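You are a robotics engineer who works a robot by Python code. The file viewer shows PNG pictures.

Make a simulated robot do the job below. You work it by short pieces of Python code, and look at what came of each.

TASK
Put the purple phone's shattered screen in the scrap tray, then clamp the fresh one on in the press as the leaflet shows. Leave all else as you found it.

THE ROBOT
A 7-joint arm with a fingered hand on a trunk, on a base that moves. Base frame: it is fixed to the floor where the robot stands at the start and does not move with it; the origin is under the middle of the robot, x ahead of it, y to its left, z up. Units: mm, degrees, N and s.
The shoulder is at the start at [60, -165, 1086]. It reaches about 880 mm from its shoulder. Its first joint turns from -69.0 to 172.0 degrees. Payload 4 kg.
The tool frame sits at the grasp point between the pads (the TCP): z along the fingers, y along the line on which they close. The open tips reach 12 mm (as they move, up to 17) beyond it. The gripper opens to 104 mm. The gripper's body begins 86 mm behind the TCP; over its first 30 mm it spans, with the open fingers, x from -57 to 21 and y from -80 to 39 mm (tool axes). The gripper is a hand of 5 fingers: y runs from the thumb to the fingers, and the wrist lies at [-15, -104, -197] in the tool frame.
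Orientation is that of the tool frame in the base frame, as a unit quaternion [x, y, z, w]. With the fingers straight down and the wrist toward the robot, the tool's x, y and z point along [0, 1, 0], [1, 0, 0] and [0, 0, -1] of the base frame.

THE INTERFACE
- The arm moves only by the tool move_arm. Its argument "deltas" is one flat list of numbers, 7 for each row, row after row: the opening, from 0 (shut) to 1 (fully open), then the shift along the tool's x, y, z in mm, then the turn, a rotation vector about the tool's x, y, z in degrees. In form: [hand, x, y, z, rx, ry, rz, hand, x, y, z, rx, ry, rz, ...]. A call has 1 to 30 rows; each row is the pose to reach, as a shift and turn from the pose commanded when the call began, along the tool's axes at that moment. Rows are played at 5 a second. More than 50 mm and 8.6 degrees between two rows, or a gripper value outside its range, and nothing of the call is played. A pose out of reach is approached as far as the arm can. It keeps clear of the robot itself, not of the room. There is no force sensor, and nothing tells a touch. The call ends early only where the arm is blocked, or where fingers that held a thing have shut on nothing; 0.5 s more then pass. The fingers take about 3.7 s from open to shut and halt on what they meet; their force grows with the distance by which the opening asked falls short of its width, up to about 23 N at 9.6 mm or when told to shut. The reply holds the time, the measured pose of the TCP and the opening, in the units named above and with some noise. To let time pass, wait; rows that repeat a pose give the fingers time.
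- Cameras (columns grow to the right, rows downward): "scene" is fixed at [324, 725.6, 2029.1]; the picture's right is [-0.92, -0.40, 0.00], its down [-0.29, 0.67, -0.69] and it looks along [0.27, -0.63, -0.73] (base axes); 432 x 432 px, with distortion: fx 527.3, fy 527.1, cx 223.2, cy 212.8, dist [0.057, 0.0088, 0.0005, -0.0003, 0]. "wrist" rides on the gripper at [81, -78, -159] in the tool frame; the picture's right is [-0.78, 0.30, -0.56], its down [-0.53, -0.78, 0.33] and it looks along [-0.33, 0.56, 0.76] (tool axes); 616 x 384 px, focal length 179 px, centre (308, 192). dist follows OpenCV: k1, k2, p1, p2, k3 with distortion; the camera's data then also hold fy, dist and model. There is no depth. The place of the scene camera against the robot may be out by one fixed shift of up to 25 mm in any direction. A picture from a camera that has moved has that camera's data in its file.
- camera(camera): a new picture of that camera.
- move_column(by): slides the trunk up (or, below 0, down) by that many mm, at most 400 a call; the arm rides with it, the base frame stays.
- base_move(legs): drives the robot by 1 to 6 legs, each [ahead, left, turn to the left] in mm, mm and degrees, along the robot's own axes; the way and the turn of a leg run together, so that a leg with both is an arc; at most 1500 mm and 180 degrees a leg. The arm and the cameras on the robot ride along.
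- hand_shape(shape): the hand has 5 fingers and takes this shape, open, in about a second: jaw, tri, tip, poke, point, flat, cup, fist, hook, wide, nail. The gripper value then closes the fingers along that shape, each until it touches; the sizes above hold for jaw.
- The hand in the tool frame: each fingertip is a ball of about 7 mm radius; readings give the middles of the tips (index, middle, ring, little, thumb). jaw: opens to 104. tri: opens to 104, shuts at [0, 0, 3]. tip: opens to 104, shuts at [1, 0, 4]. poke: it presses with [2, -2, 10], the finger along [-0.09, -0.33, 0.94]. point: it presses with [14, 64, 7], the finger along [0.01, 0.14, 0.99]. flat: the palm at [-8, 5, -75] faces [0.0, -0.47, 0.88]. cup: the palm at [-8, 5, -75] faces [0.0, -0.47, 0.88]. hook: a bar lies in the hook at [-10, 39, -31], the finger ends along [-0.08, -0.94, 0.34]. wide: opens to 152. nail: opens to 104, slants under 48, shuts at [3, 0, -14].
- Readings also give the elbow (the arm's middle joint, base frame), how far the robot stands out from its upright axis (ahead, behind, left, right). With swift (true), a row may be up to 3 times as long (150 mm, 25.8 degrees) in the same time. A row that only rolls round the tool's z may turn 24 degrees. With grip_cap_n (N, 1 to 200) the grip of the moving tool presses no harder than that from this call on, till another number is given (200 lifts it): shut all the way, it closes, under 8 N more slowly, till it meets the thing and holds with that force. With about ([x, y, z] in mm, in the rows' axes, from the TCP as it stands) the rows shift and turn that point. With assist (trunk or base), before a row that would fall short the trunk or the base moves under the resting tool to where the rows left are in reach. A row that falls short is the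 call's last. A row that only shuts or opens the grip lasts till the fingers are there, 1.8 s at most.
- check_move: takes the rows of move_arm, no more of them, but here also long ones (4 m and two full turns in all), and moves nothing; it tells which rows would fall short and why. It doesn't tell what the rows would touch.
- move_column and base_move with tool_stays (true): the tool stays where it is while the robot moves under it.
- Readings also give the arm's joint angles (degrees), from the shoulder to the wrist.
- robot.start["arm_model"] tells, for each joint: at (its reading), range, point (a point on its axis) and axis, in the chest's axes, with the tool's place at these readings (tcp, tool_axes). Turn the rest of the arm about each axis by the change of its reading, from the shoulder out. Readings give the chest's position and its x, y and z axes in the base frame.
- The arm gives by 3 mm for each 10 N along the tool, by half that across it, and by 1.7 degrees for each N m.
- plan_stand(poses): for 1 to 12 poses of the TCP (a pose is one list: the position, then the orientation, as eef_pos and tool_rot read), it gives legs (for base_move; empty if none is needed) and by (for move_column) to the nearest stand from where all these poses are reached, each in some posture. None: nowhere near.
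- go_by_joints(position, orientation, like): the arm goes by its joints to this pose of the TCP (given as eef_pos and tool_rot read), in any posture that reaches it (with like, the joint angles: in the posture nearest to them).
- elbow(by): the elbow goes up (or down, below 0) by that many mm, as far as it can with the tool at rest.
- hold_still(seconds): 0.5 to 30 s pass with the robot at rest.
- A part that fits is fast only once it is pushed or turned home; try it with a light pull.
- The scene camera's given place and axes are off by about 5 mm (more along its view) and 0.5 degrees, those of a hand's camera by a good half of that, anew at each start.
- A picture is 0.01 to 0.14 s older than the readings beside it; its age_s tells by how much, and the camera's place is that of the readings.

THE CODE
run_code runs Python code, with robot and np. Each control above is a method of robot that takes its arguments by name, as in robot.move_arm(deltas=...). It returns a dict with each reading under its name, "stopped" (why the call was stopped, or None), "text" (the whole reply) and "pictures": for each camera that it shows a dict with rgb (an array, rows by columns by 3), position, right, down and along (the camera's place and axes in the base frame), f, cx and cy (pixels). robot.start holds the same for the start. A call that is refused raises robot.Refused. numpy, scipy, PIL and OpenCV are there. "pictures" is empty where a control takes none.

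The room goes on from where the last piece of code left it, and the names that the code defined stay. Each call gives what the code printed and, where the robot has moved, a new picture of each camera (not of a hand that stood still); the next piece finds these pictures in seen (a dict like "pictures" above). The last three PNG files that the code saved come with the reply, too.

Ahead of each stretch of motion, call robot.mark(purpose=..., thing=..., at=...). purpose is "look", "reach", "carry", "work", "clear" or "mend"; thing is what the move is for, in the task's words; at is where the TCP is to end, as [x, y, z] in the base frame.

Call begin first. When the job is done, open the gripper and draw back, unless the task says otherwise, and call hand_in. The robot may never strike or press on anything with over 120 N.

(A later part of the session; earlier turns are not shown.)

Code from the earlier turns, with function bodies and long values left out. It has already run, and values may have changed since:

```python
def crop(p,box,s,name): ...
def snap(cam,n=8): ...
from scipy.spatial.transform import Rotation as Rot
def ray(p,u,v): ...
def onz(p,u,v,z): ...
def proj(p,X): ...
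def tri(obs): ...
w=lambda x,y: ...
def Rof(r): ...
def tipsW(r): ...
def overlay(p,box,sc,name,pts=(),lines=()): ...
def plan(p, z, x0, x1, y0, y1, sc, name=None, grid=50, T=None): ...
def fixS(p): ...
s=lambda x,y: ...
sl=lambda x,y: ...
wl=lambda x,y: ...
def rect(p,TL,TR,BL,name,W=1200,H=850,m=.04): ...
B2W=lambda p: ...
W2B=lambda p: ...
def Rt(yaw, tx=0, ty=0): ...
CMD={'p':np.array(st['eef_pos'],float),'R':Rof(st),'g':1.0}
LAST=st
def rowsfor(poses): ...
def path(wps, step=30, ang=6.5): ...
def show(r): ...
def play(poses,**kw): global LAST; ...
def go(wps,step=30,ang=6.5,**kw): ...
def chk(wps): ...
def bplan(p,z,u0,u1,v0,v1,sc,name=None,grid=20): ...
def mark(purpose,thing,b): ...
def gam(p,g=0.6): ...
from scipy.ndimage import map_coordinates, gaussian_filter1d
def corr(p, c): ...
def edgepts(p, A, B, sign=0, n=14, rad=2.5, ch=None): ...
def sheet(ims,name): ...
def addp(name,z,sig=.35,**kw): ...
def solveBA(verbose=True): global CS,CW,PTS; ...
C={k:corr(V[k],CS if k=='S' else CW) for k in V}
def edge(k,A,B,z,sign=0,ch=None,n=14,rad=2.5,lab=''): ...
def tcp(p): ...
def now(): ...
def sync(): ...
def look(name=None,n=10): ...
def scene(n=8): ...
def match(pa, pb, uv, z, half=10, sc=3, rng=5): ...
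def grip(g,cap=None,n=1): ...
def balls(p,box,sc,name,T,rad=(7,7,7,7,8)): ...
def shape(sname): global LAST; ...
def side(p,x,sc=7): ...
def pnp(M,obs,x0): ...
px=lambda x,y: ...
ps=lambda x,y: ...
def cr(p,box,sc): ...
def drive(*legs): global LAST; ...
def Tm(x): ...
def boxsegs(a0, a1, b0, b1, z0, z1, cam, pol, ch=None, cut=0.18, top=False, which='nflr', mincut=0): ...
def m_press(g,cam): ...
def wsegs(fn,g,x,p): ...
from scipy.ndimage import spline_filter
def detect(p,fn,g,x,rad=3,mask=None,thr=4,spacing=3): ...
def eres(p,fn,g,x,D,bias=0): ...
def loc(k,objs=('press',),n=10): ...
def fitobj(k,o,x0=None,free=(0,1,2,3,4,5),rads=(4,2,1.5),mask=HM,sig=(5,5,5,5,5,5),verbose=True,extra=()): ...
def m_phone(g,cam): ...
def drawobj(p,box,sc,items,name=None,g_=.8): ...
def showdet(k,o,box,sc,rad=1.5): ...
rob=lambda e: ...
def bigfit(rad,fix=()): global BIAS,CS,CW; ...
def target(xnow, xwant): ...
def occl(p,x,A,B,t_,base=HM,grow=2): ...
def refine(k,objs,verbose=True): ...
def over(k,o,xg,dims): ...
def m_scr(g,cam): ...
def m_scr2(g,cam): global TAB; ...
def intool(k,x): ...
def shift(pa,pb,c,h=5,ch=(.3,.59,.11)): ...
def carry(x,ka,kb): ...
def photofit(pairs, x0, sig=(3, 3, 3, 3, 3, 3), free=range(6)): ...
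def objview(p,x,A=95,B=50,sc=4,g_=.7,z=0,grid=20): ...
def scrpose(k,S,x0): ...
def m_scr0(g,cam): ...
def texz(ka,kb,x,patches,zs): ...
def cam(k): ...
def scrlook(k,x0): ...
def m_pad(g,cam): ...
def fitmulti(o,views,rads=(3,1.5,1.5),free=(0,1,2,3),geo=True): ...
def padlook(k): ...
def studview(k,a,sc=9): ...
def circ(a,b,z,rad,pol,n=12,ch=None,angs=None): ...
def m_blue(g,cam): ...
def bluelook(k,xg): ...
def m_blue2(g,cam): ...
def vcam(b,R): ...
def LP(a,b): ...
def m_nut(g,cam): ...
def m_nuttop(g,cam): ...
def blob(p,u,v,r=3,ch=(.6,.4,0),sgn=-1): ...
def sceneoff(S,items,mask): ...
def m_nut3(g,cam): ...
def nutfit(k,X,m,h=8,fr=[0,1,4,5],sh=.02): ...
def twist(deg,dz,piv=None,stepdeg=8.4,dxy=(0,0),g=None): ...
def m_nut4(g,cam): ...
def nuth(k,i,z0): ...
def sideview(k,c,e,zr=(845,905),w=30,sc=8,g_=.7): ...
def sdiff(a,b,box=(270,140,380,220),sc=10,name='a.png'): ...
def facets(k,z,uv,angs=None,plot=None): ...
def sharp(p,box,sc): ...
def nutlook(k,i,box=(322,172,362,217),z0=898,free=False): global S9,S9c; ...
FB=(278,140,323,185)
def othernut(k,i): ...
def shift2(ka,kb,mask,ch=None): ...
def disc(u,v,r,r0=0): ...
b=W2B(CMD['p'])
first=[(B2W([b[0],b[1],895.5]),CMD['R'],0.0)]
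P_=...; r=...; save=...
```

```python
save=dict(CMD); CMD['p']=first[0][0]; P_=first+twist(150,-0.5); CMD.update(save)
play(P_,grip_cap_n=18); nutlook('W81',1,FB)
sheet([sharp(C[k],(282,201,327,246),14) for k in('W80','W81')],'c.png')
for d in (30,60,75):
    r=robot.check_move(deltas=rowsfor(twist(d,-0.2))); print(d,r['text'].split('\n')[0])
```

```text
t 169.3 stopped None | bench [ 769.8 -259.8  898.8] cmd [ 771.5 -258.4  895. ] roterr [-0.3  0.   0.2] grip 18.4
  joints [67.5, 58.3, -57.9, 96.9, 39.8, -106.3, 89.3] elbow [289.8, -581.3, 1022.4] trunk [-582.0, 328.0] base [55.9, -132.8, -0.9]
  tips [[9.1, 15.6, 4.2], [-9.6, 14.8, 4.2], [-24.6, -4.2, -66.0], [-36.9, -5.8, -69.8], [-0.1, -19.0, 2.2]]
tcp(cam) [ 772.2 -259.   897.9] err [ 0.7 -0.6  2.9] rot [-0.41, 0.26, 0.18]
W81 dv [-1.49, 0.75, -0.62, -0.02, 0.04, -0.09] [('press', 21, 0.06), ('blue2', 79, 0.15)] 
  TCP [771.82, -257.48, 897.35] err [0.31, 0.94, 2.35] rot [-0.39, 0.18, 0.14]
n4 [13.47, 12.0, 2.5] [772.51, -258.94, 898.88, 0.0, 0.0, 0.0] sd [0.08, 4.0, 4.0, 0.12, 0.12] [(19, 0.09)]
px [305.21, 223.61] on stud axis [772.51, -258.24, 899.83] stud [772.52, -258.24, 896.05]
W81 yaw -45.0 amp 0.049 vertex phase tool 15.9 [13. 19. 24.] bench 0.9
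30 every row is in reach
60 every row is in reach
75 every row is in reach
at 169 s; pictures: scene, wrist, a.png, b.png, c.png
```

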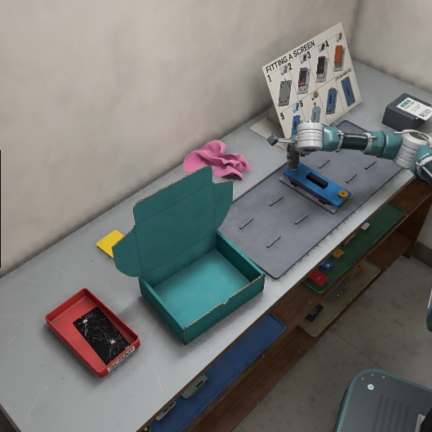

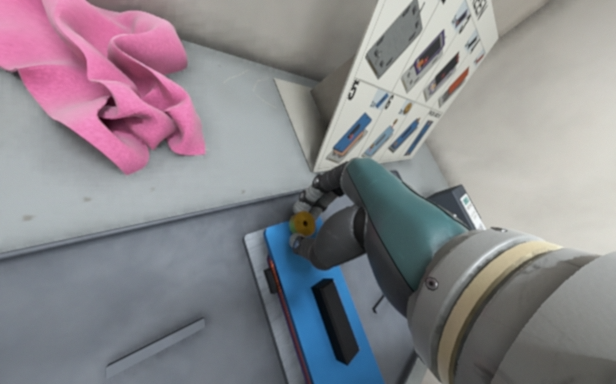

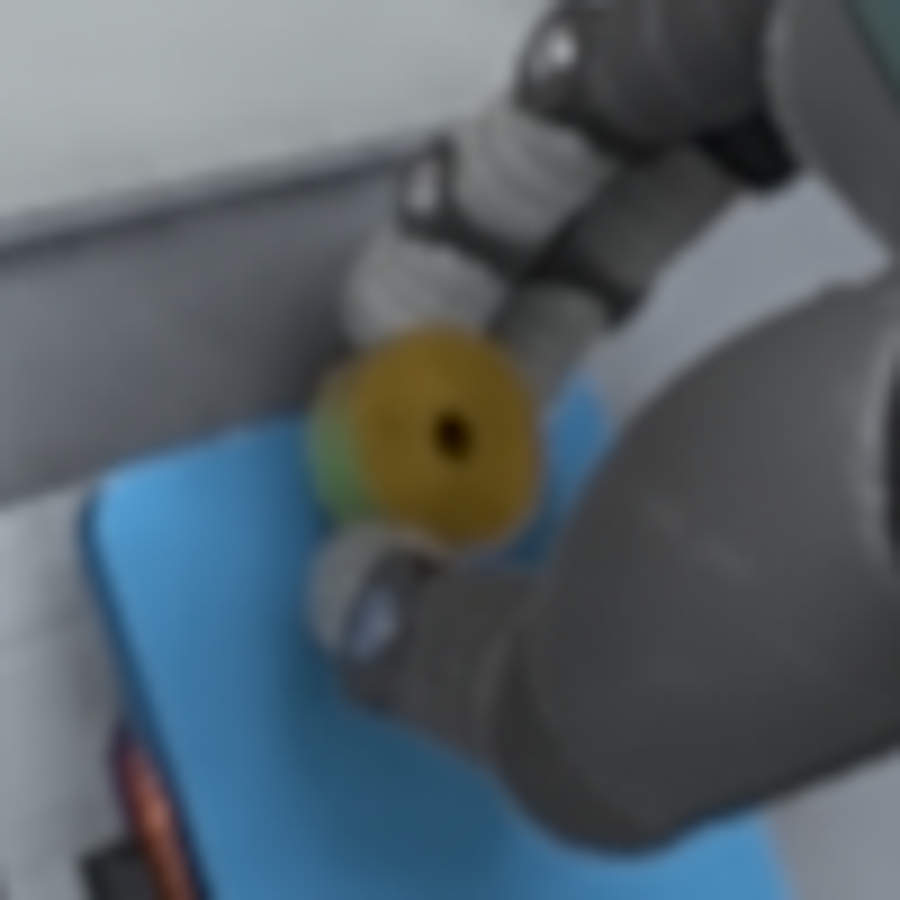

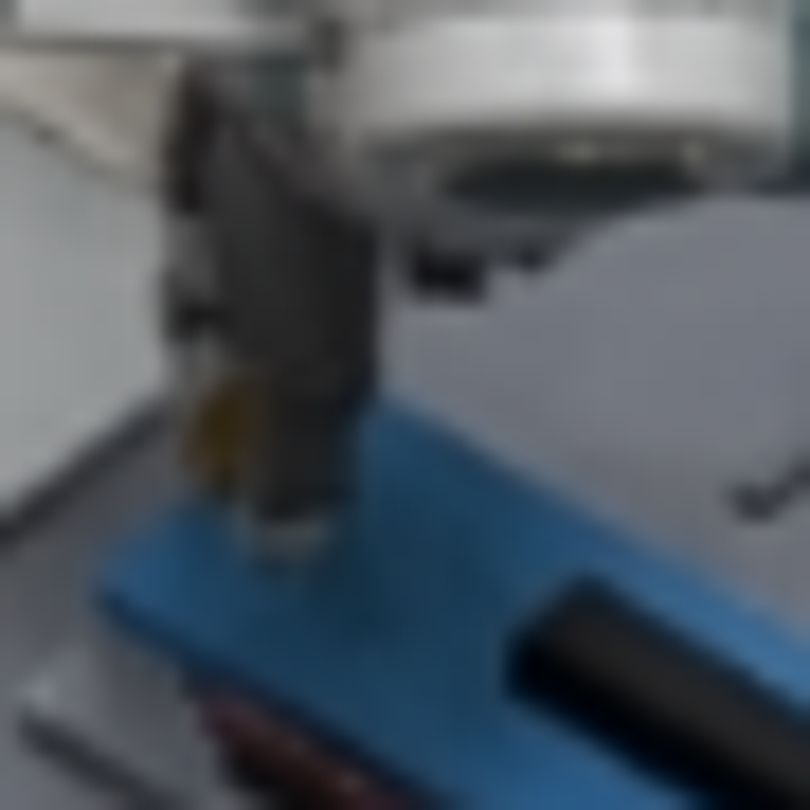

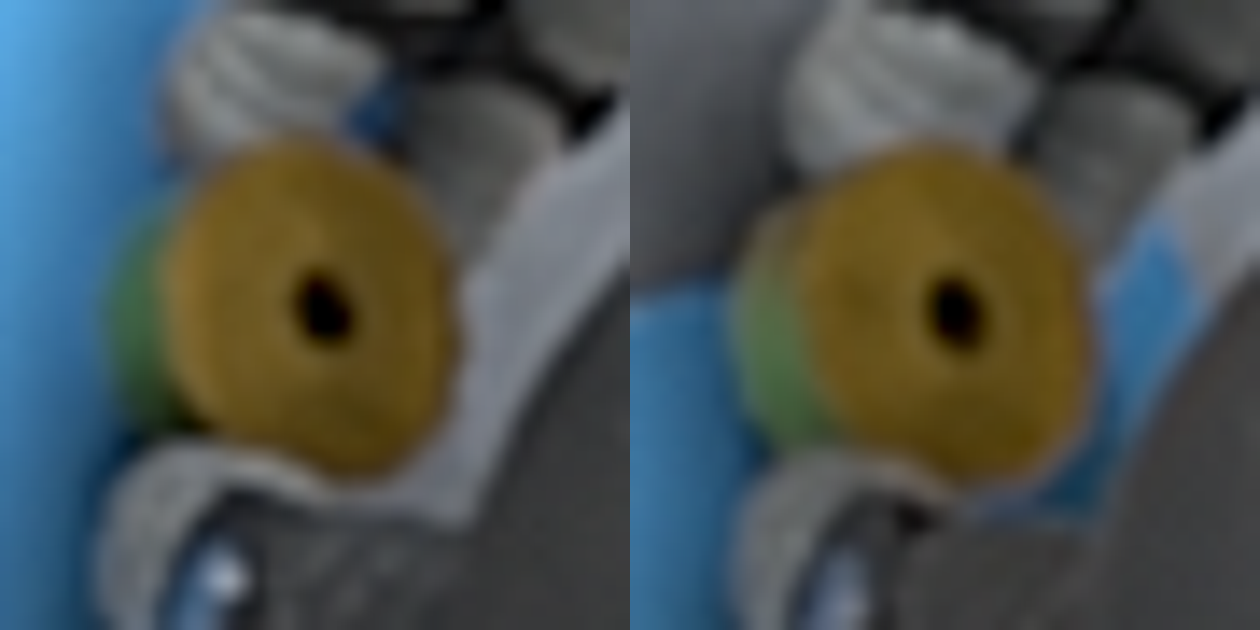

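```python
play(twist(60,-0.2)); nutlook('W82',1,FB)
grip(0.40)
nutlook('W83',1,FB)
sheet([sharp(C[k],(282,201,327,246),14) for k in('W82','W83')],'c.png')
for d in (-180,-210):
    r=robot.check_move(deltas=rowsfor(twist(d,3.5,stepdeg=15))); print(d,r['text'].split('\n')[0])
```

```text
t 171.2 stopped None | bench [ 770.9 -259.1  898.4] cmd [ 772.6 -257.8  894.8] roterr [-0.4  0.1 -0.2] grip 18.6
  joints [98.9, 43.0, -105.2, 66.5, 77.3, -116.2, 143.8] elbow [370.6, -519.9, 1124.5] trunk [-582.0, 328.0] base [55.9, -132.7, -0.9]
  tips [[8.5, 16.0, 4.1], [-9.6, 14.8, 4.2], [-24.6, -4.2, -66.0], [-36.9, -5.8, -69.8], [1.3, -17.4, 2.2]]
tcp(cam) [ 771.6 -258.7  898.6] err [-1.  -0.9  3.8] rot [-0.48, 0.18, 0.07]
W82 dv [-0.97, 1.83, -0.95, -0.05, -0.05, -0.02] [('press', 33, 0.06), ('blue2', 8, 0.35)] 
  TCP [772.32, -256.4, 898.01] err [-0.24, 1.44, 3.21] rot [-0.41, 0.19, 0.07]
n4 [13.26, 12.0, 2.5] [771.53, -258.72, 899.55, 0.0, 0.0, 0.0] sd [0.12, 4.0, 4.0, 0.17, 0.15] [(19, 0.13)]
px [305.19, 222.7] on stud axis [772.46, -258.15, 901.02] stud [772.52, -258.24, 896.05]
W82 yaw -104.9 amp 0.084 vertex phase tool 7.8 [11. 13.  2.] bench 22.9
t 172.7 stopped None | bench [ 771.8 -257.6  895.5] cmd [ 772.6 -257.8  894.8] roterr [-0.1  0.1 -0.2] grip 47.5
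  joints [98.8, 43.0, -105.1, 66.7, 77.4, -115.9, 144.1] elbow [370.2, -519.1, 1121.3] trunk [-582.0, 328.0] base [56.0, -132.8, -0.9]
  tips [[8.6, 28.7, 4.0], [-9.9, 27.7, 3.0], [-24.6, -8.2, -57.8], [-36.3, -7.6, -64.3], [0.1, -35.2, 3.4]]
tcp(cam) [ 771.7 -255.6  896.2] err [-0.8  2.3  1.4] rot [-0.19, 0.09, -0.01]
W83 dv [-1.79, 0.81, -0.1, -0.06, -0.05, 0.07] [('press', 28, 0.08), ('blue2', 5, 0.21)] 
  TCP [773.17, -254.5, 894.86] err [0.61, 3.34, 0.06] rot [-0.14, 0.16, 0.06]
n4 [16.23, 12.0, 2.5] [771.97, -256.0, 896.38, 0.0, 0.0, 0.0] sd [0.16, 4.0, 4.0, 0.17, 0.24] [(16, 0.44)]
px [305.45, 223.54] on stud axis [771.37, -256.37, 895.42] stud [772.52, -258.24, 896.05]
W83 yaw -104.9 amp 0.046 vertex phase tool 15.9 [16.  6. 17.] bench 1.0
-180 every row is in reach
-210 would fall short: row 13, 14 (row 13: joint 3, 6 at its end (1 is at the shoulder); short by 1.0 mm and 115.0 degrees; another posture of the arm reaches the last pose; with assist the robot looks for a place from which the rows are in reach)
at 173 s; pictures: scene, wrist, a.png, b.png, c.png
```

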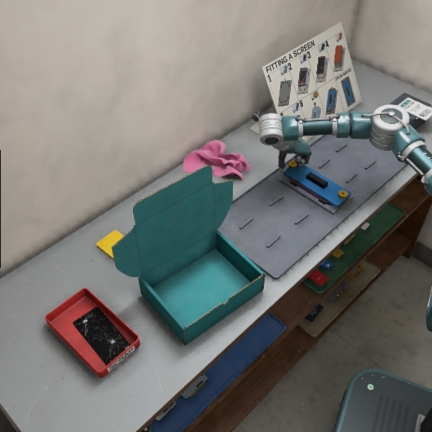

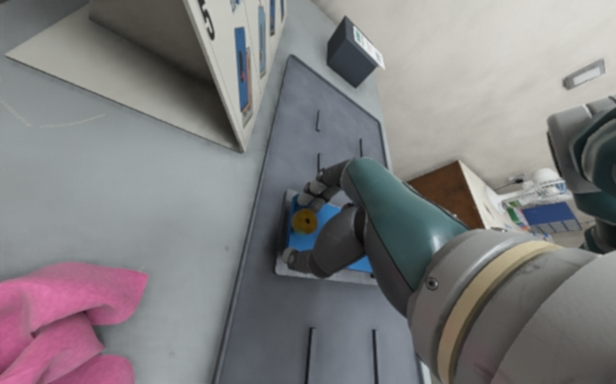

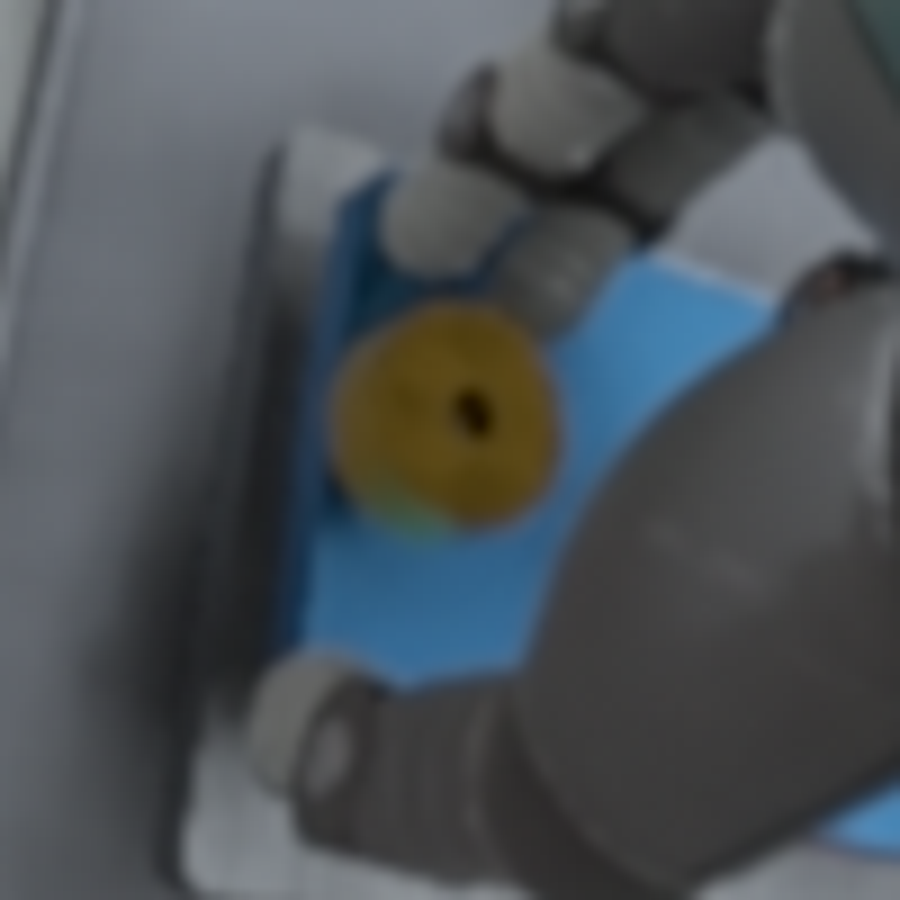

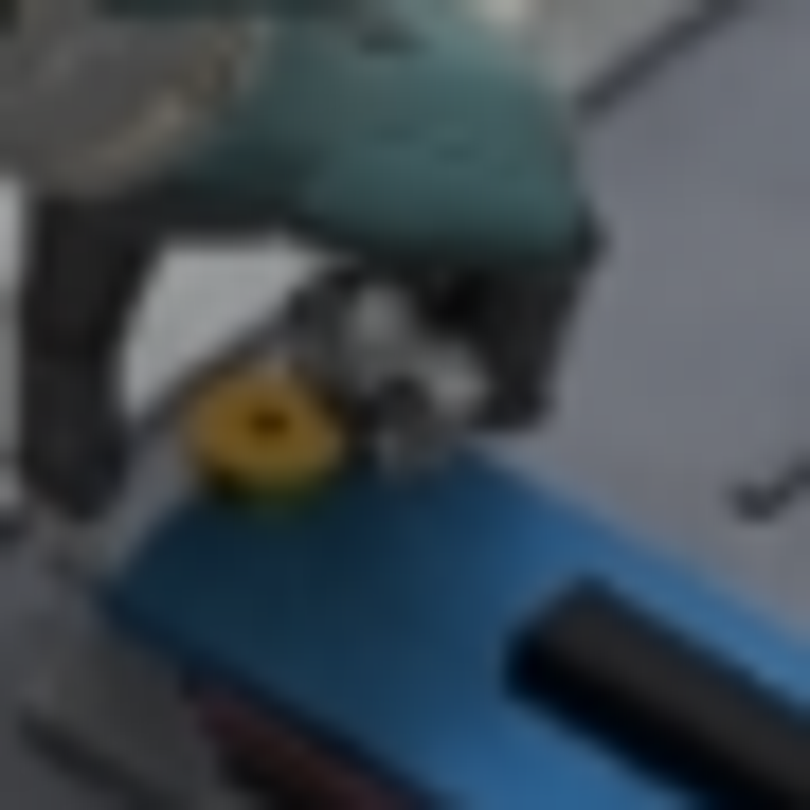

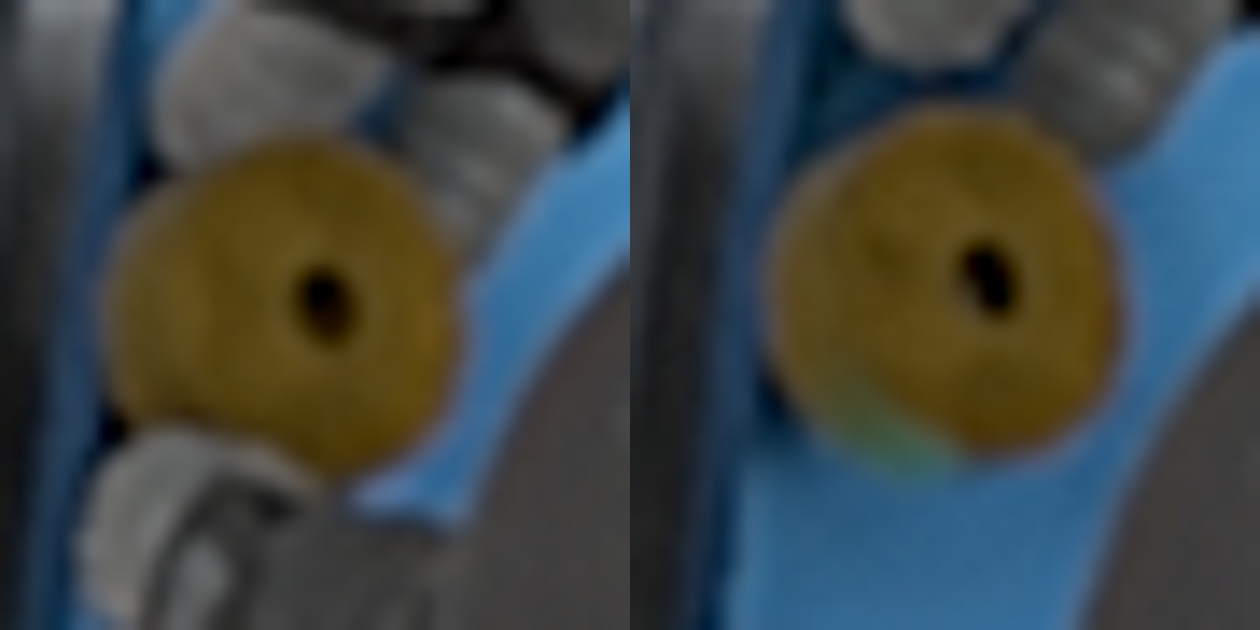

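```python
b=W2B(CMD['p'])
first=[(B2W([b[0],b[1]-1.0,899.5]),CMD['R'],0.40)]
save=dict(CMD); CMD['p']=first[0][0]; P_=first+twist(-150,0,stepdeg=15,dxy=(0,1.0)); CMD.update(save)
play(P_)
P_=twist(-60,0,stepdeg=15); r=robot.check_move(deltas=rowsfor(P_)); print(r['text'].split('\n')[0])
if r['text'].startswith('every'): play(P_)
NT=np.array([0.3,1.2,-0.3])
nutlook('W84',1,FB); othernut('W84',0)
sheet([sharp(C[k],(282,201,327,246),14) for k in('W78','W84')],'c.png')
```

```text
time: 173.6
eef_pos: [623.6, -523.0, 900.0]
tool_rot: [0.984, -0.18, 0.002, 0.008]
grip_width: 42.3
shape: tri
fingertips: [[8.6, 28.7, 4.0], [-9.6, 29.6, 3.7], [-25.3, -6.7, -56.0], [-36.6, -8.1, -61.8], [0.6, -27.8, 2.7]]
joint angles: [104.5, 46.4, -112.0, 76.4, 75.8, -108.8, 134.6]
elbow: [350.8, -536.6, 1138.5]
joints allow a turn about the tool's z of: [60.0, -240.0]
trunk travel left (down, up): [-582.0, 328.0]
robot x, y, heading: [55.8, -132.9, -0.9]
stands out: [652.0, 240.0, 240.0, 477.0]
chest position: [56.8, -136.4, 1086.2]
chest axes: [[0.9999, -0.0143, -0.002], [0.0143, 0.9999, 0.0035], [0.0019, -0.0035, 1.0]]
stopped in row 3: the held thing left the tool; the commanded pose is now the measured one
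t 173.6 stopped stopped in row 3: the held thing left the tool; the commanded pose is now the measured one | bench [ 771.4 -259.4  900. ] cmd [ 771.4 -259.4  900. ] roterr [0. 0. 0.] grip 42.3
  joints [104.5, 46.4, -112.0, 76.4, 75.8, -108.8, 134.6] elbow [350.8, -536.6, 1138.5] trunk [-582.0, 328.0] base [55.8, -132.9, -0.9]
  tips [[8.6, 28.7, 4.0], [-9.6, 29.6, 3.7], [-25.3, -6.7, -56.0], [-36.6, -8.1, -61.8], [0.6, -27.8, 2.7]]
every row is in reach
t 175.6 stopped None | bench [ 771.3 -259.6  901.1] cmd [ 770.6 -260.3  900. ] roterr [-0.2 -0.  -0.1] grip 41.4
  joints [110.2, 65.2, -114.2, 101.0, 58.4, -80.1, 89.4] elbow [264.4, -601.0, 1133.2] trunk [-582.0, 328.0] base [55.9, -132.8, -0.9]
  tips [[9.5, 28.0, 4.2], [-9.1, 28.5, 3.2], [-25.3, -6.7, -56.0], [-36.6, -8.1, -61.8], [0.6, -27.8, 2.7]]
tcp(cam) [ 768.6 -259.2  900.2] err [-2.   1.1  0.2] rot [-0.3, -0.17, -0.03]
W84 dv [-1.94, -1.13, 0.63, 0.08, 0.06, -0.06] [('press', 19, 0.14), ('blue2', 76, 0.25)] 
  TCP [770.35, -258.06, 899.22] err [-0.22, 2.2, -0.78] rot [-0.38, -0.22, -0.11]
n4 [13.59, 12.0, 2.5] [772.59, -258.18, 899.55, 0.0, 0.0, 0.0] sd [0.08, 4.0, 4.0, 0.12, 0.11] [(19, 0.11)]
px [303.63, 222.8] on stud axis [772.59, -258.22, 899.5] stud [772.52, -258.24, 896.05]
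W84 yaw -29.1 amp 0.074 vertex phase tool 29.6 [ 3. 29. 27.] bench 0.5
numpy/_core/fromnumeric.py:3860: RuntimeWarning: Mean of empty slice.
  return _methods._mean(a, axis=axis, dtype=dtype,
numpy/_core/_methods.py:144: RuntimeWarning: invalid value encountered in scalar divide
  ret = ret.dtype.type(ret / rcount)
n4 [13.5, 12.0, 2.5] [578.6, -259.35, 899.5, 0.0, 0.0, 0.0] sd [4.0, 4.0, 4.0, 4.0, 4.0] [(0, nan)]
  nut 0 on axis [578.6, -259.35, 899.51]
code112:6: RuntimeWarning: invalid value encountered in scalar divide
  pr_=map_coordinates(I,[q[:,1],q[:,0]],prefilter=False); g=-gaussian_filter1d(pr_,6,order=1); j=np.argmax(g); w=np.clip(g-.4*g[j],0,None); out.append((w*rr).sum()/w.sum())
W84 yaw -29.1 amp nan vertex phase tool nan [nan nan nan] bench nan
at 176 s; pictures: scene, wrist, a.png, b.png, c.png
```

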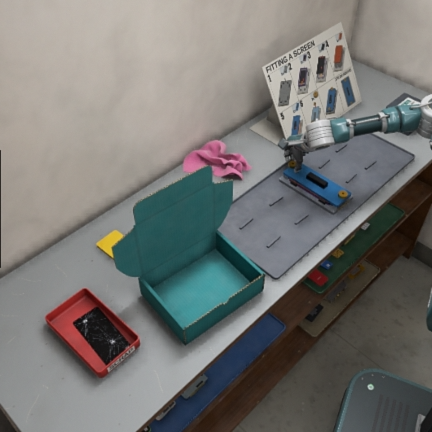

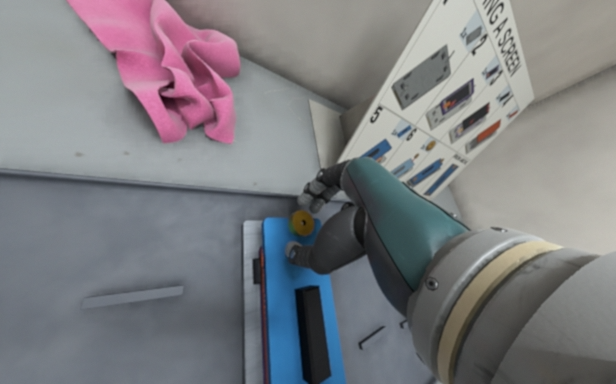

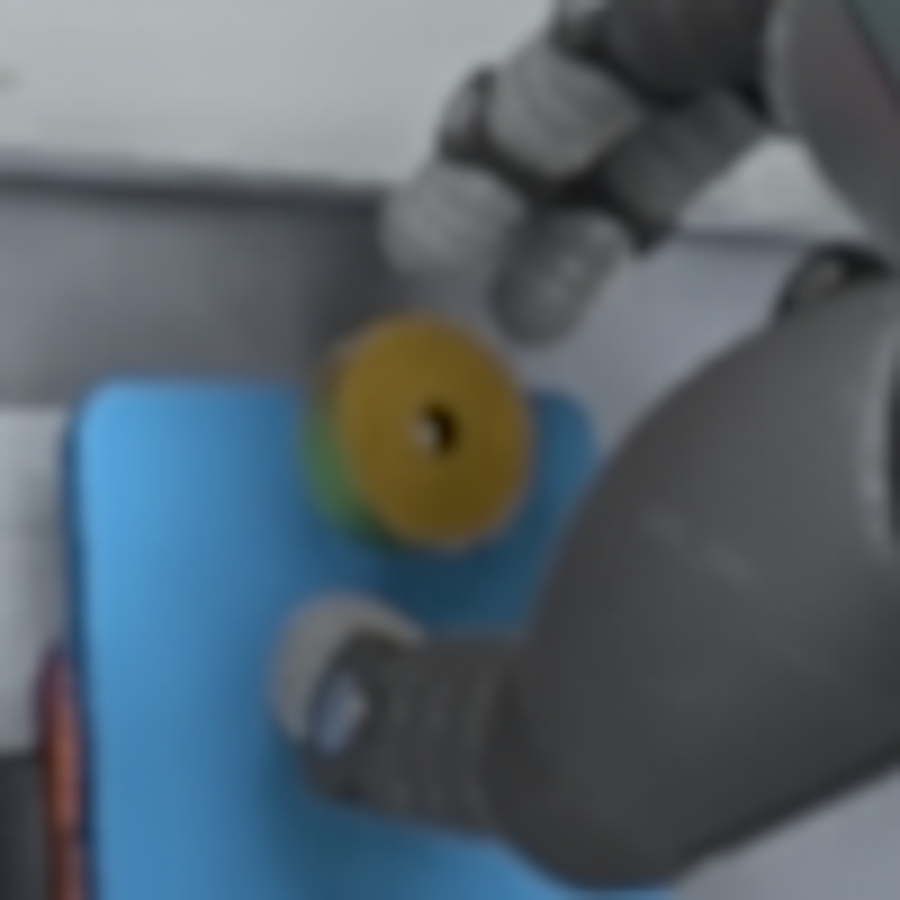

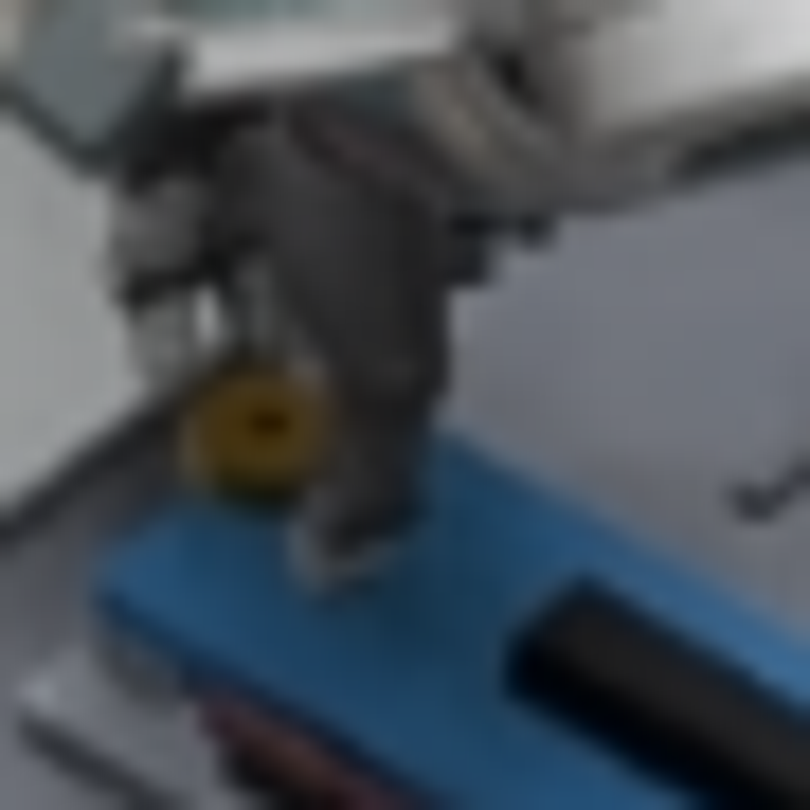

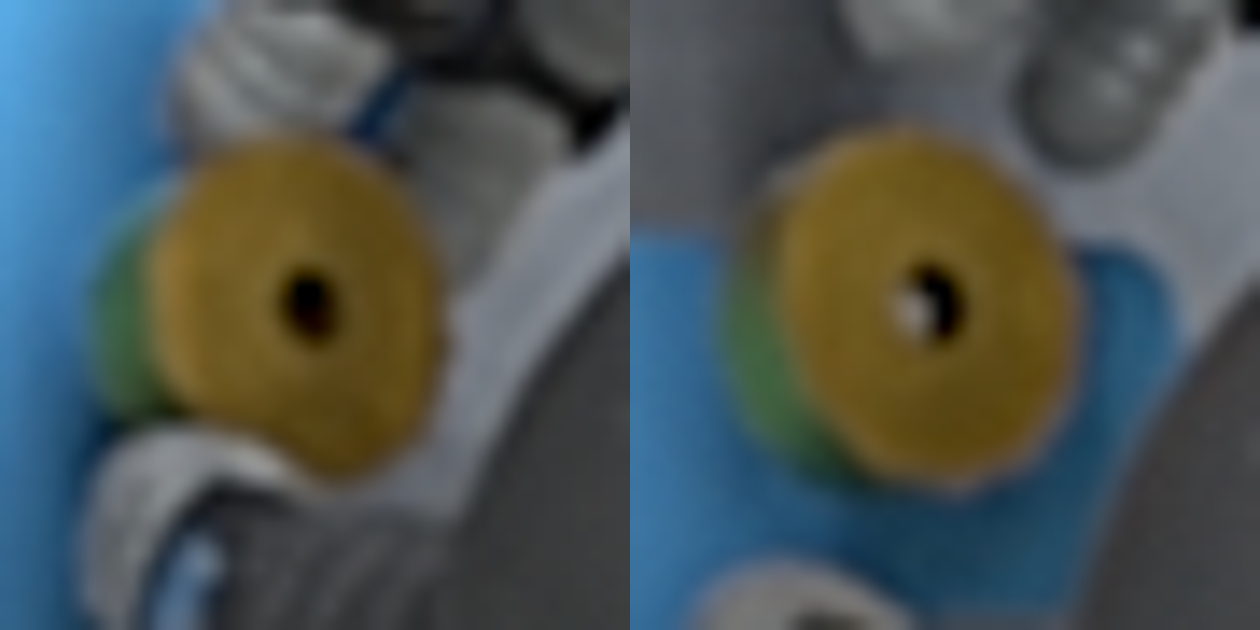

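```python
yv=W2B(CMD['R'][:,1]); y0=np.degrees(np.arctan2(yv[1],yv[0])); print(y0,W2B(CMD['p']+CMD['R']@NT),Rot.from_matrix(Rt(y0).T@CMD['R']).as_rotvec(degrees=True))
c=W2B(CMD['p']+CMD['R']@NT); dxy=np.array([772.3,-258.9])-c[:2]
for y1 in (105,90,75):
    P_=twist(y0-y1,-0.5,stepdeg=15,dxy=dxy); r=robot.check_move(deltas=rowsfor(P_)); print(y1,r['text'].split('\n')[0])
    if r['text'].startswith('every'): play(P_); break
nutlook('W85',1,FB); othernut('W85',0)
sheet([sharp(C[k],(282,201,327,246),14) for k in('W78','W85')],'c.png')
```

```text
-29.335575139458097 [ 771.8 -260.6  900.3] [-0.9  0.4 -0. ]
105 every row is in reach
t 177.8 stopped None | bench [ 772.2 -259.5  900.1] cmd [ 772.9 -260.   899.5] roterr [-0.4  0.  -0.3] grip 41.4
  joints [96.5, 56.9, -100.4, 52.0, 133.9, -88.7, -90.9] elbow [311.5, -575.2, 1102.9] trunk [-582.0, 328.0] base [56.0, -132.8, -0.9]
  tips [[9.5, 28.0, 4.2], [-9.1, 28.5, 3.2], [-25.3, -6.7, -56.0], [-36.6, -8.1, -61.8], [0.6, -27.8, 2.7]]
tcp(cam) [ 772.9 -259.   899.5] err [-0.  1.  0.] rot [-0.36, 0.01, -0.2]
W85 dv [0.43, 0.69, 0.01, 0.17, -0.07, 0.02] [('press', 42, 0.15), ('blue2', 98, 0.24)] 
  TCP [773.11, -258.86, 899.52] err [0.21, 1.12, 0.02] rot [-0.46, 0.13, -0.3]
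n4 [13.4, 12.0, 2.5] [771.62, -257.78, 899.85, 0.0, 0.0, 0.0] sd [0.09, 4.0, 4.0, 0.12, 0.15] [(19, 0.24)]
px [303.33, 223.18] on stud axis [771.61, -257.77, 899.84] stud [772.52, -258.24, 896.05]
W85 yaw 105.5 amp 0.063 vertex phase tool 11.8 [10. 10. 15.] bench 27.3
n4 [13.91, 12.0, 2.5] [577.89, -259.09, 899.5, 0.0, 0.0, 0.0] sd [0.06, 4.0, 4.0, 0.08, 0.09] [(24, 0.2)]
  nut 0 on axis [578.5, -259.5, 900.17]
W85 yaw 105.5 amp 0.176 vertex phase tool 0.2 [ 3.  0. 28.] bench 15.7
at 178 s; pictures: scene, wrist, a.png, b.png, c.png
```

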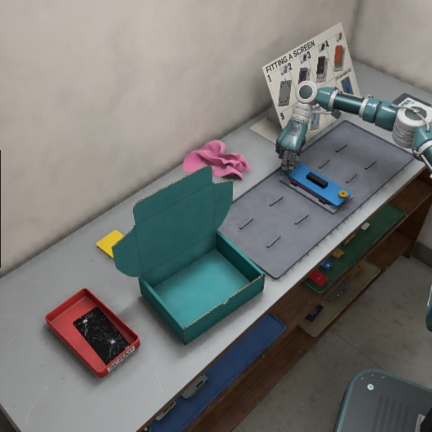

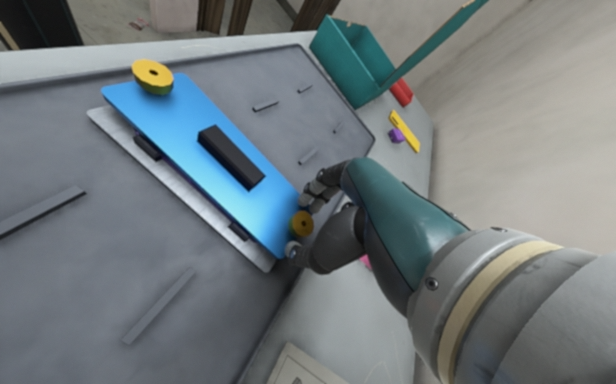

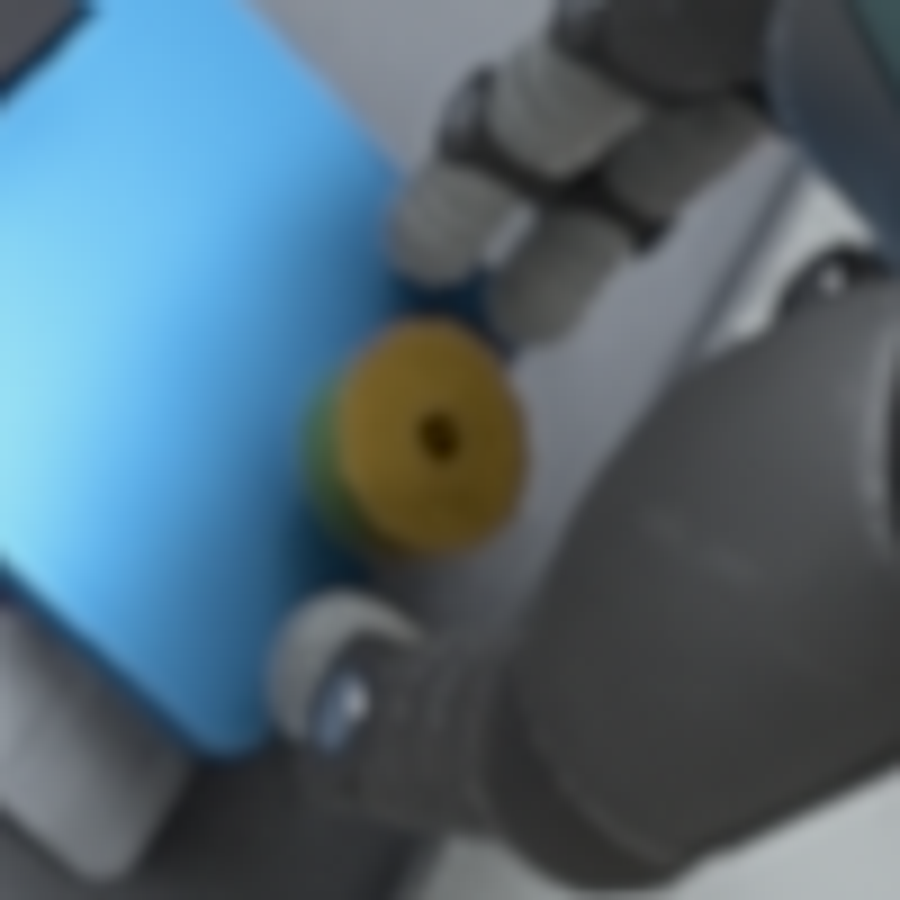

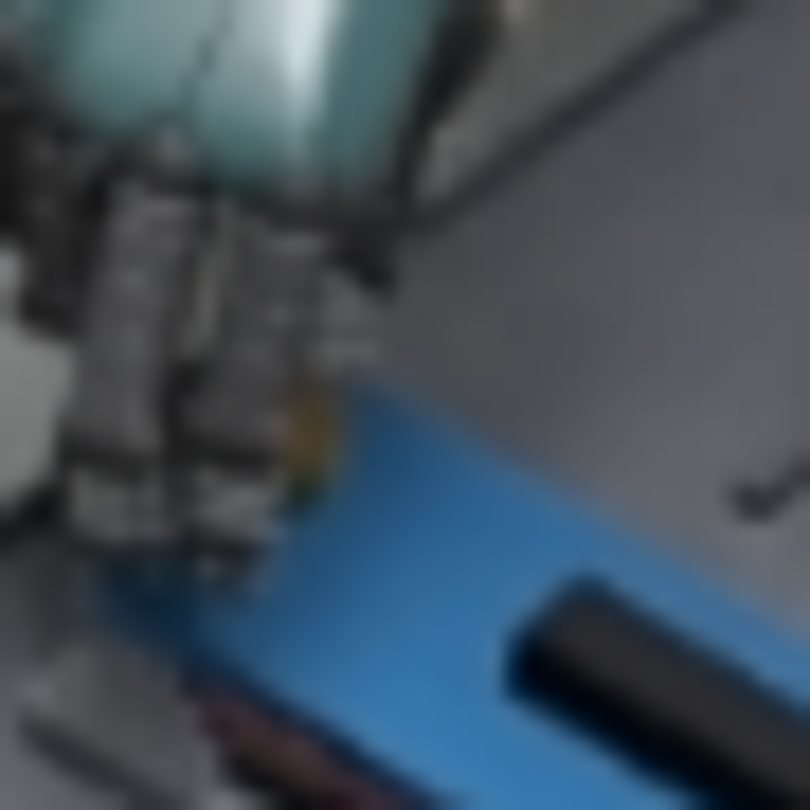

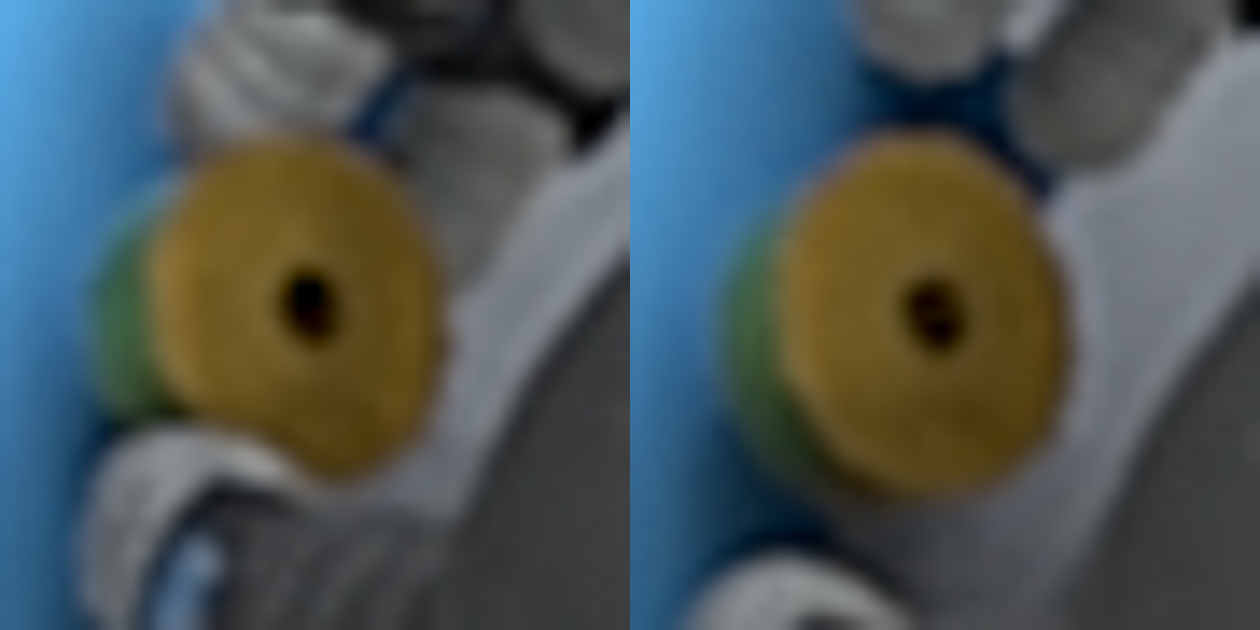

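```python
def bgshift(ka,kb,uv):
    pts=[(266,266,8),(238,231,13),(256,181,12),(281,252,6),(206,134,12),(148,147,16),(328,160,14),(305,157,10)]
    return np.array([shift2(ka,kb,disc(*p)) for p in pts[:4]+pts[7:]])
def edgeprof(k,uv0,ch):
    d=np.array([-0.51,0.2]); d/=np.linalg.norm(d); n=np.array([-d[1],d[0]]); s=np.arange(-20,22,.05); I=spline_filter(C[k]['f32']@np.array(ch))
    return s,np.mean([map_coordinates(I,[uv0[1]+s*d[1]+o*n[1]-.5,uv0[0]+s*d[0]+o*n[0]-.5],prefilter=False) for o in np.arange(-1,5.1,1)],0)
def epos(s,pr_,a,b,sg):
    g=sg*gaussian_filter1d(pr_,6,order=1); m=(s>a)&(s<b); w=np.clip(g-.4*g[m].max(),0,None)*m; return (w*s).sum()/w.sum()
for k in('W78','W79','W80','W85'):
    uv0=proj(C[k],B2W([772.0,-258.0,900]))[0]
    s,p1=edgeprof(k,uv0,(1.,-.3,-.7)); s,p2=edgeprof(k,uv0,(0,0,1.)); s,p3=edgeprof(k,uv0,(1.,0,0))
    e=np.array([epos(s,p1,-15,-6,1),epos(s,p3,6,14,-1),epos(s,p2,12,19,1)])
    print(k,'edges px',e.round(2).tolist(),'mean mm down',(e.mean()/.55).round(2),'hole',(blob(C[k],*uv0,4)-uv0).round(2).tolist(),'uv0',uv0.round(2).tolist())
    if k!='W78': print('   bg',bgshift('W78',k,uv0).round(2).tolist())
sheet([sideview(k,[578.5,-259.4],None,(865,920),20,10) for k in('W76','W85')]+[sideview('W66',[711.3,-566],None,(832,887),20,10)],'a.png')
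cr(gam(C['W85'],.7),(110,45,200,125),12).save('b.png')
```

```text
W78 edges px [-10.05, 10.72, 15.22] mean mm down 9.63 hole [0.4, -0.52] uv0 [303.67, 223.14]
W79 edges px [-10.14, 10.67, 14.78] mean mm down 9.28 hole [0.44, -0.16] uv0 [303.0, 223.21]
   bg [[-0.37, -0.37], [-0.28, -0.07], [-0.38, 0.5], [-0.53, -0.17], [-0.07, 0.39]]
W80 edges px [-10.04, 10.72, 15.07] mean mm down 9.54 hole [0.67, 0.31] uv0 [304.49, 223.02]
   bg [[0.41, 0.19], [0.15, -0.18], [0.55, -0.55], [0.53, 0.37], [0.39, -0.44]]
W85 edges px [-9.45, 10.92, 15.12] mean mm down 10.05 hole [0.17, -0.05] uv0 [303.55, 223.54]
   bg [[-0.26, 0.39], [-0.18, 0.44], [0.02, 0.29], [-1.46, 0.26], [-0.01, 0.43]]
at 178 s; pictures: a.png, b.png
```

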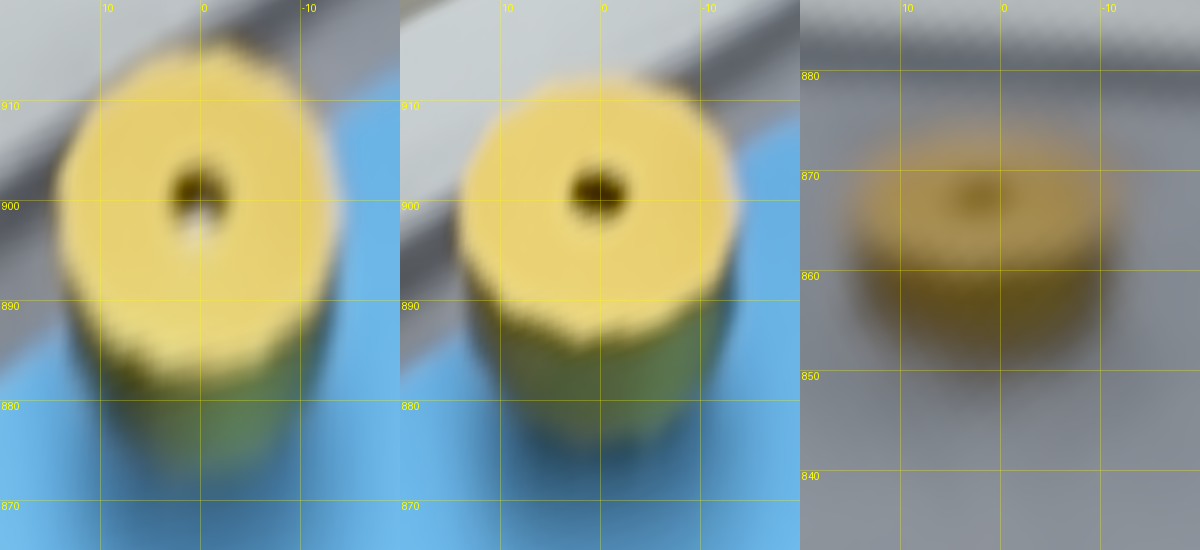

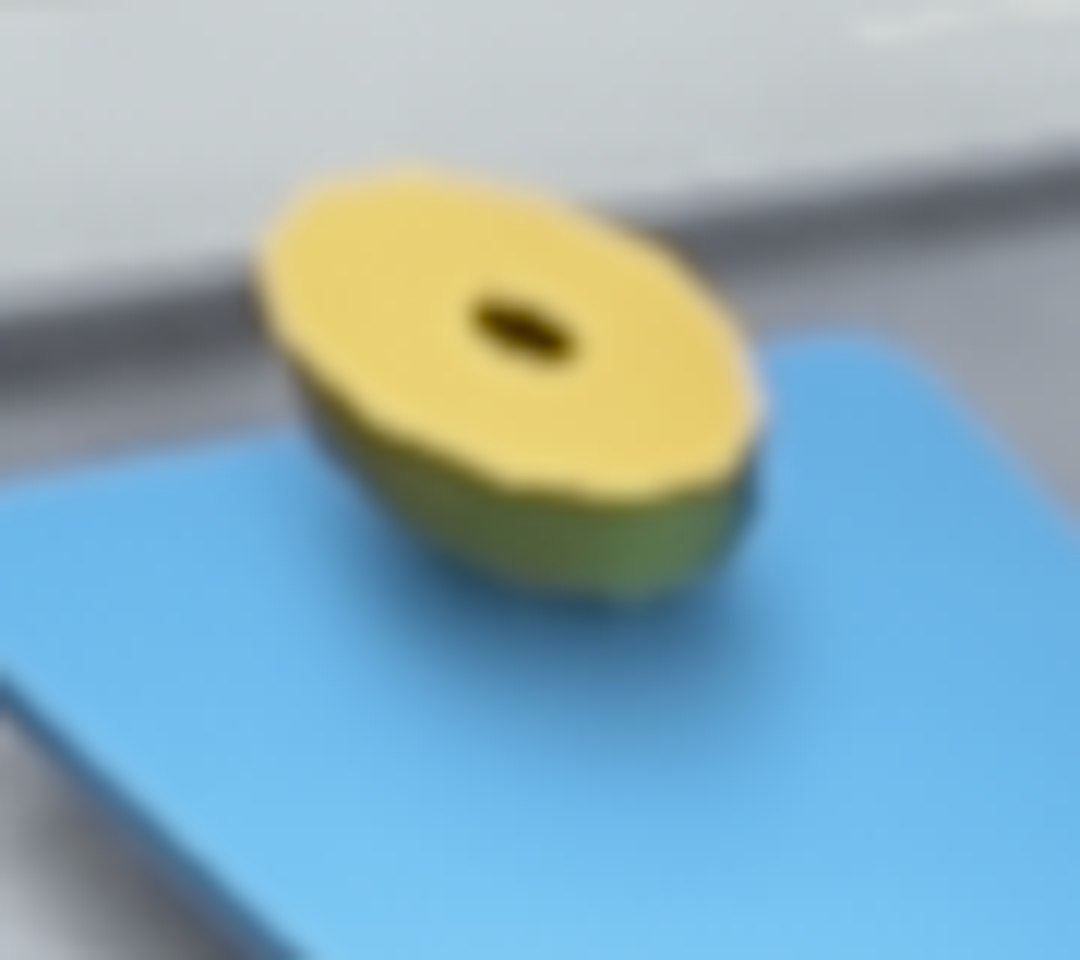

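```python
def fine(k):
    uv0=proj(C[k],B2W([772.0,-258.0,900]))[0]
    s,p1=edgeprof(k,uv0,(1.,-.3,-.7)); s,p2=edgeprof(k,uv0,(0,0,1.)); s,p3=edgeprof(k,uv0,(1.,0,0))
    e=np.array([epos(s,p1,-15,-6,1),epos(s,p3,6,15,-1),epos(s,p2,12,20,1)])
    print(k,'edges px',e.round(2).tolist(),'mean mm down',(e.mean()/.55).round(2),'hole',(blob(C[k],*uv0,4)-uv0).round(2).tolist(),'uv0',uv0.round(2).tolist())
mark('work','second nut',[772,-258,898])
grip(0.0,cap=18)
b=W2B(CMD['p']); go([(B2W([b[0],b[1],897.0]),None,0.0)])
nutlook('W86',1,FB); othernut('W86',0)
for k in('W78','W79','W80','W85','W86'): fine(k)
sheet([sharp(C[k],(282,201,327,246),10) for k in('W78','W80','W86')],'c.png')
for d in (180,195,225):
    r=robot.check_move(deltas=rowsfor(twist(d,-0.5))); print(d,r['text'].split('\n')[0])
```

```text
t 179.5 stopped None | bench [ 772.4 -259.8  899.8] cmd [ 772.9 -260.   899.5] roterr [-0.2  0.   0. ] grip 19.0
  joints [96.5, 56.9, -100.5, 52.0, 133.8, -88.6, -90.7] elbow [311.5, -575.2, 1102.9] trunk [-582.0, 328.0] base [55.9, -132.8, -0.9]
  tips [[8.9, 15.8, 4.5], [-8.2, 16.2, 3.7], [-25.1, -6.1, -59.4], [-35.5, -7.0, -65.5], [0.2, -18.9, 3.0]]
t 180.2 stopped None | bench [ 772.2 -259.7  899.6] cmd [ 772.9 -260.   897. ] roterr [-0.3  0.  -0.1] grip 18.2
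  joints [96.3, 56.8, -100.4, 51.8, 133.8, -88.7, -90.9] elbow [312.7, -574.2, 1104.3] trunk [-582.0, 328.0] base [55.9, -132.8, -0.9]
  tips [[8.9, 15.8, 4.5], [-9.1, 15.0, 4.1], [-25.2, -6.4, -65.2], [-37.9, -6.2, -70.1], [-0.4, -18.2, 3.2]]
tcp(cam) [ 771.6 -258.8  899.6] err [-1.3  1.2  2.6] rot [-0.28, -0.04, 0.0]
W86 dv [0.44, 2.08, -0.02, 0.12, -0.07, 0.04] [('press', 40, 0.23), ('blue2', 98, 0.25)] 
  TCP [772.92, -259.66, 899.07] err [0.02, 0.32, 2.07] rot [-0.35, 0.08, -0.05]
n4 [13.4, 12.0, 2.5] [771.96, -257.81, 899.39, 0.0, 0.0, 0.0] sd [0.09, 4.0, 4.0, 0.11, 0.15] [(19, 0.19)]
px [304.03, 223.02] on stud axis [771.91, -257.92, 899.58] stud [772.52, -258.24, 896.05]
W86 yaw 105.2 amp 0.047 vertex phase tool 12.8 [13. 25. 12.] bench 28.0
n4 [13.93, 12.0, 2.5] [577.94, -259.17, 899.5, 0.0, 0.0, 0.0] sd [0.05, 4.0, 4.0, 0.07, 0.08] [(24, 0.19)]
  nut 0 on axis [578.47, -259.54, 900.1]
W86 yaw 105.2 amp 0.166 vertex phase tool 0.9 [ 3.  2. 29.] bench 16.1
W78 edges px [-10.05, 10.72, 15.49] mean mm down 9.79 hole [0.4, -0.52] uv0 [303.67, 223.14]
W79 edges px [-10.14, 10.67, 14.78] mean mm down 9.28 hole [0.44, -0.16] uv0 [303.0, 223.21]
W80 edges px [-10.04, 10.72, 15.07] mean mm down 9.54 hole [0.67, 0.31] uv0 [304.49, 223.02]
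W85 edges px [-9.45, 10.92, 15.12] mean mm down 10.05 hole [0.17, -0.05] uv0 [303.55, 223.54]
W86 edges px [-9.8, 10.93, 15.1] mean mm down 9.84 hole [0.21, -0.23] uv0 [304.27, 223.05]
180 every row is in reach
195 would fall short: row 23, 24 (row 23: joint 3, 5, 6 at its end (1 is at the shoulder); short by 2.0 mm and 129.0 degrees; another posture of the arm reaches the last pose; with assist the robot looks for a place from which the rows are in reach)
225 would fall short: row 22, 23, 24, 25, 26, 27 (row 22: joint 3, 5, 6 at its end (1 is at the shoulder); short by 2.0 mm and 132.0 degrees; another posture of the arm reaches the last pose; with assist the robot looks for a place from which the rows are in reach)
at 180 s; pictures: scene, wrist, a.png, b.png, c.png
```

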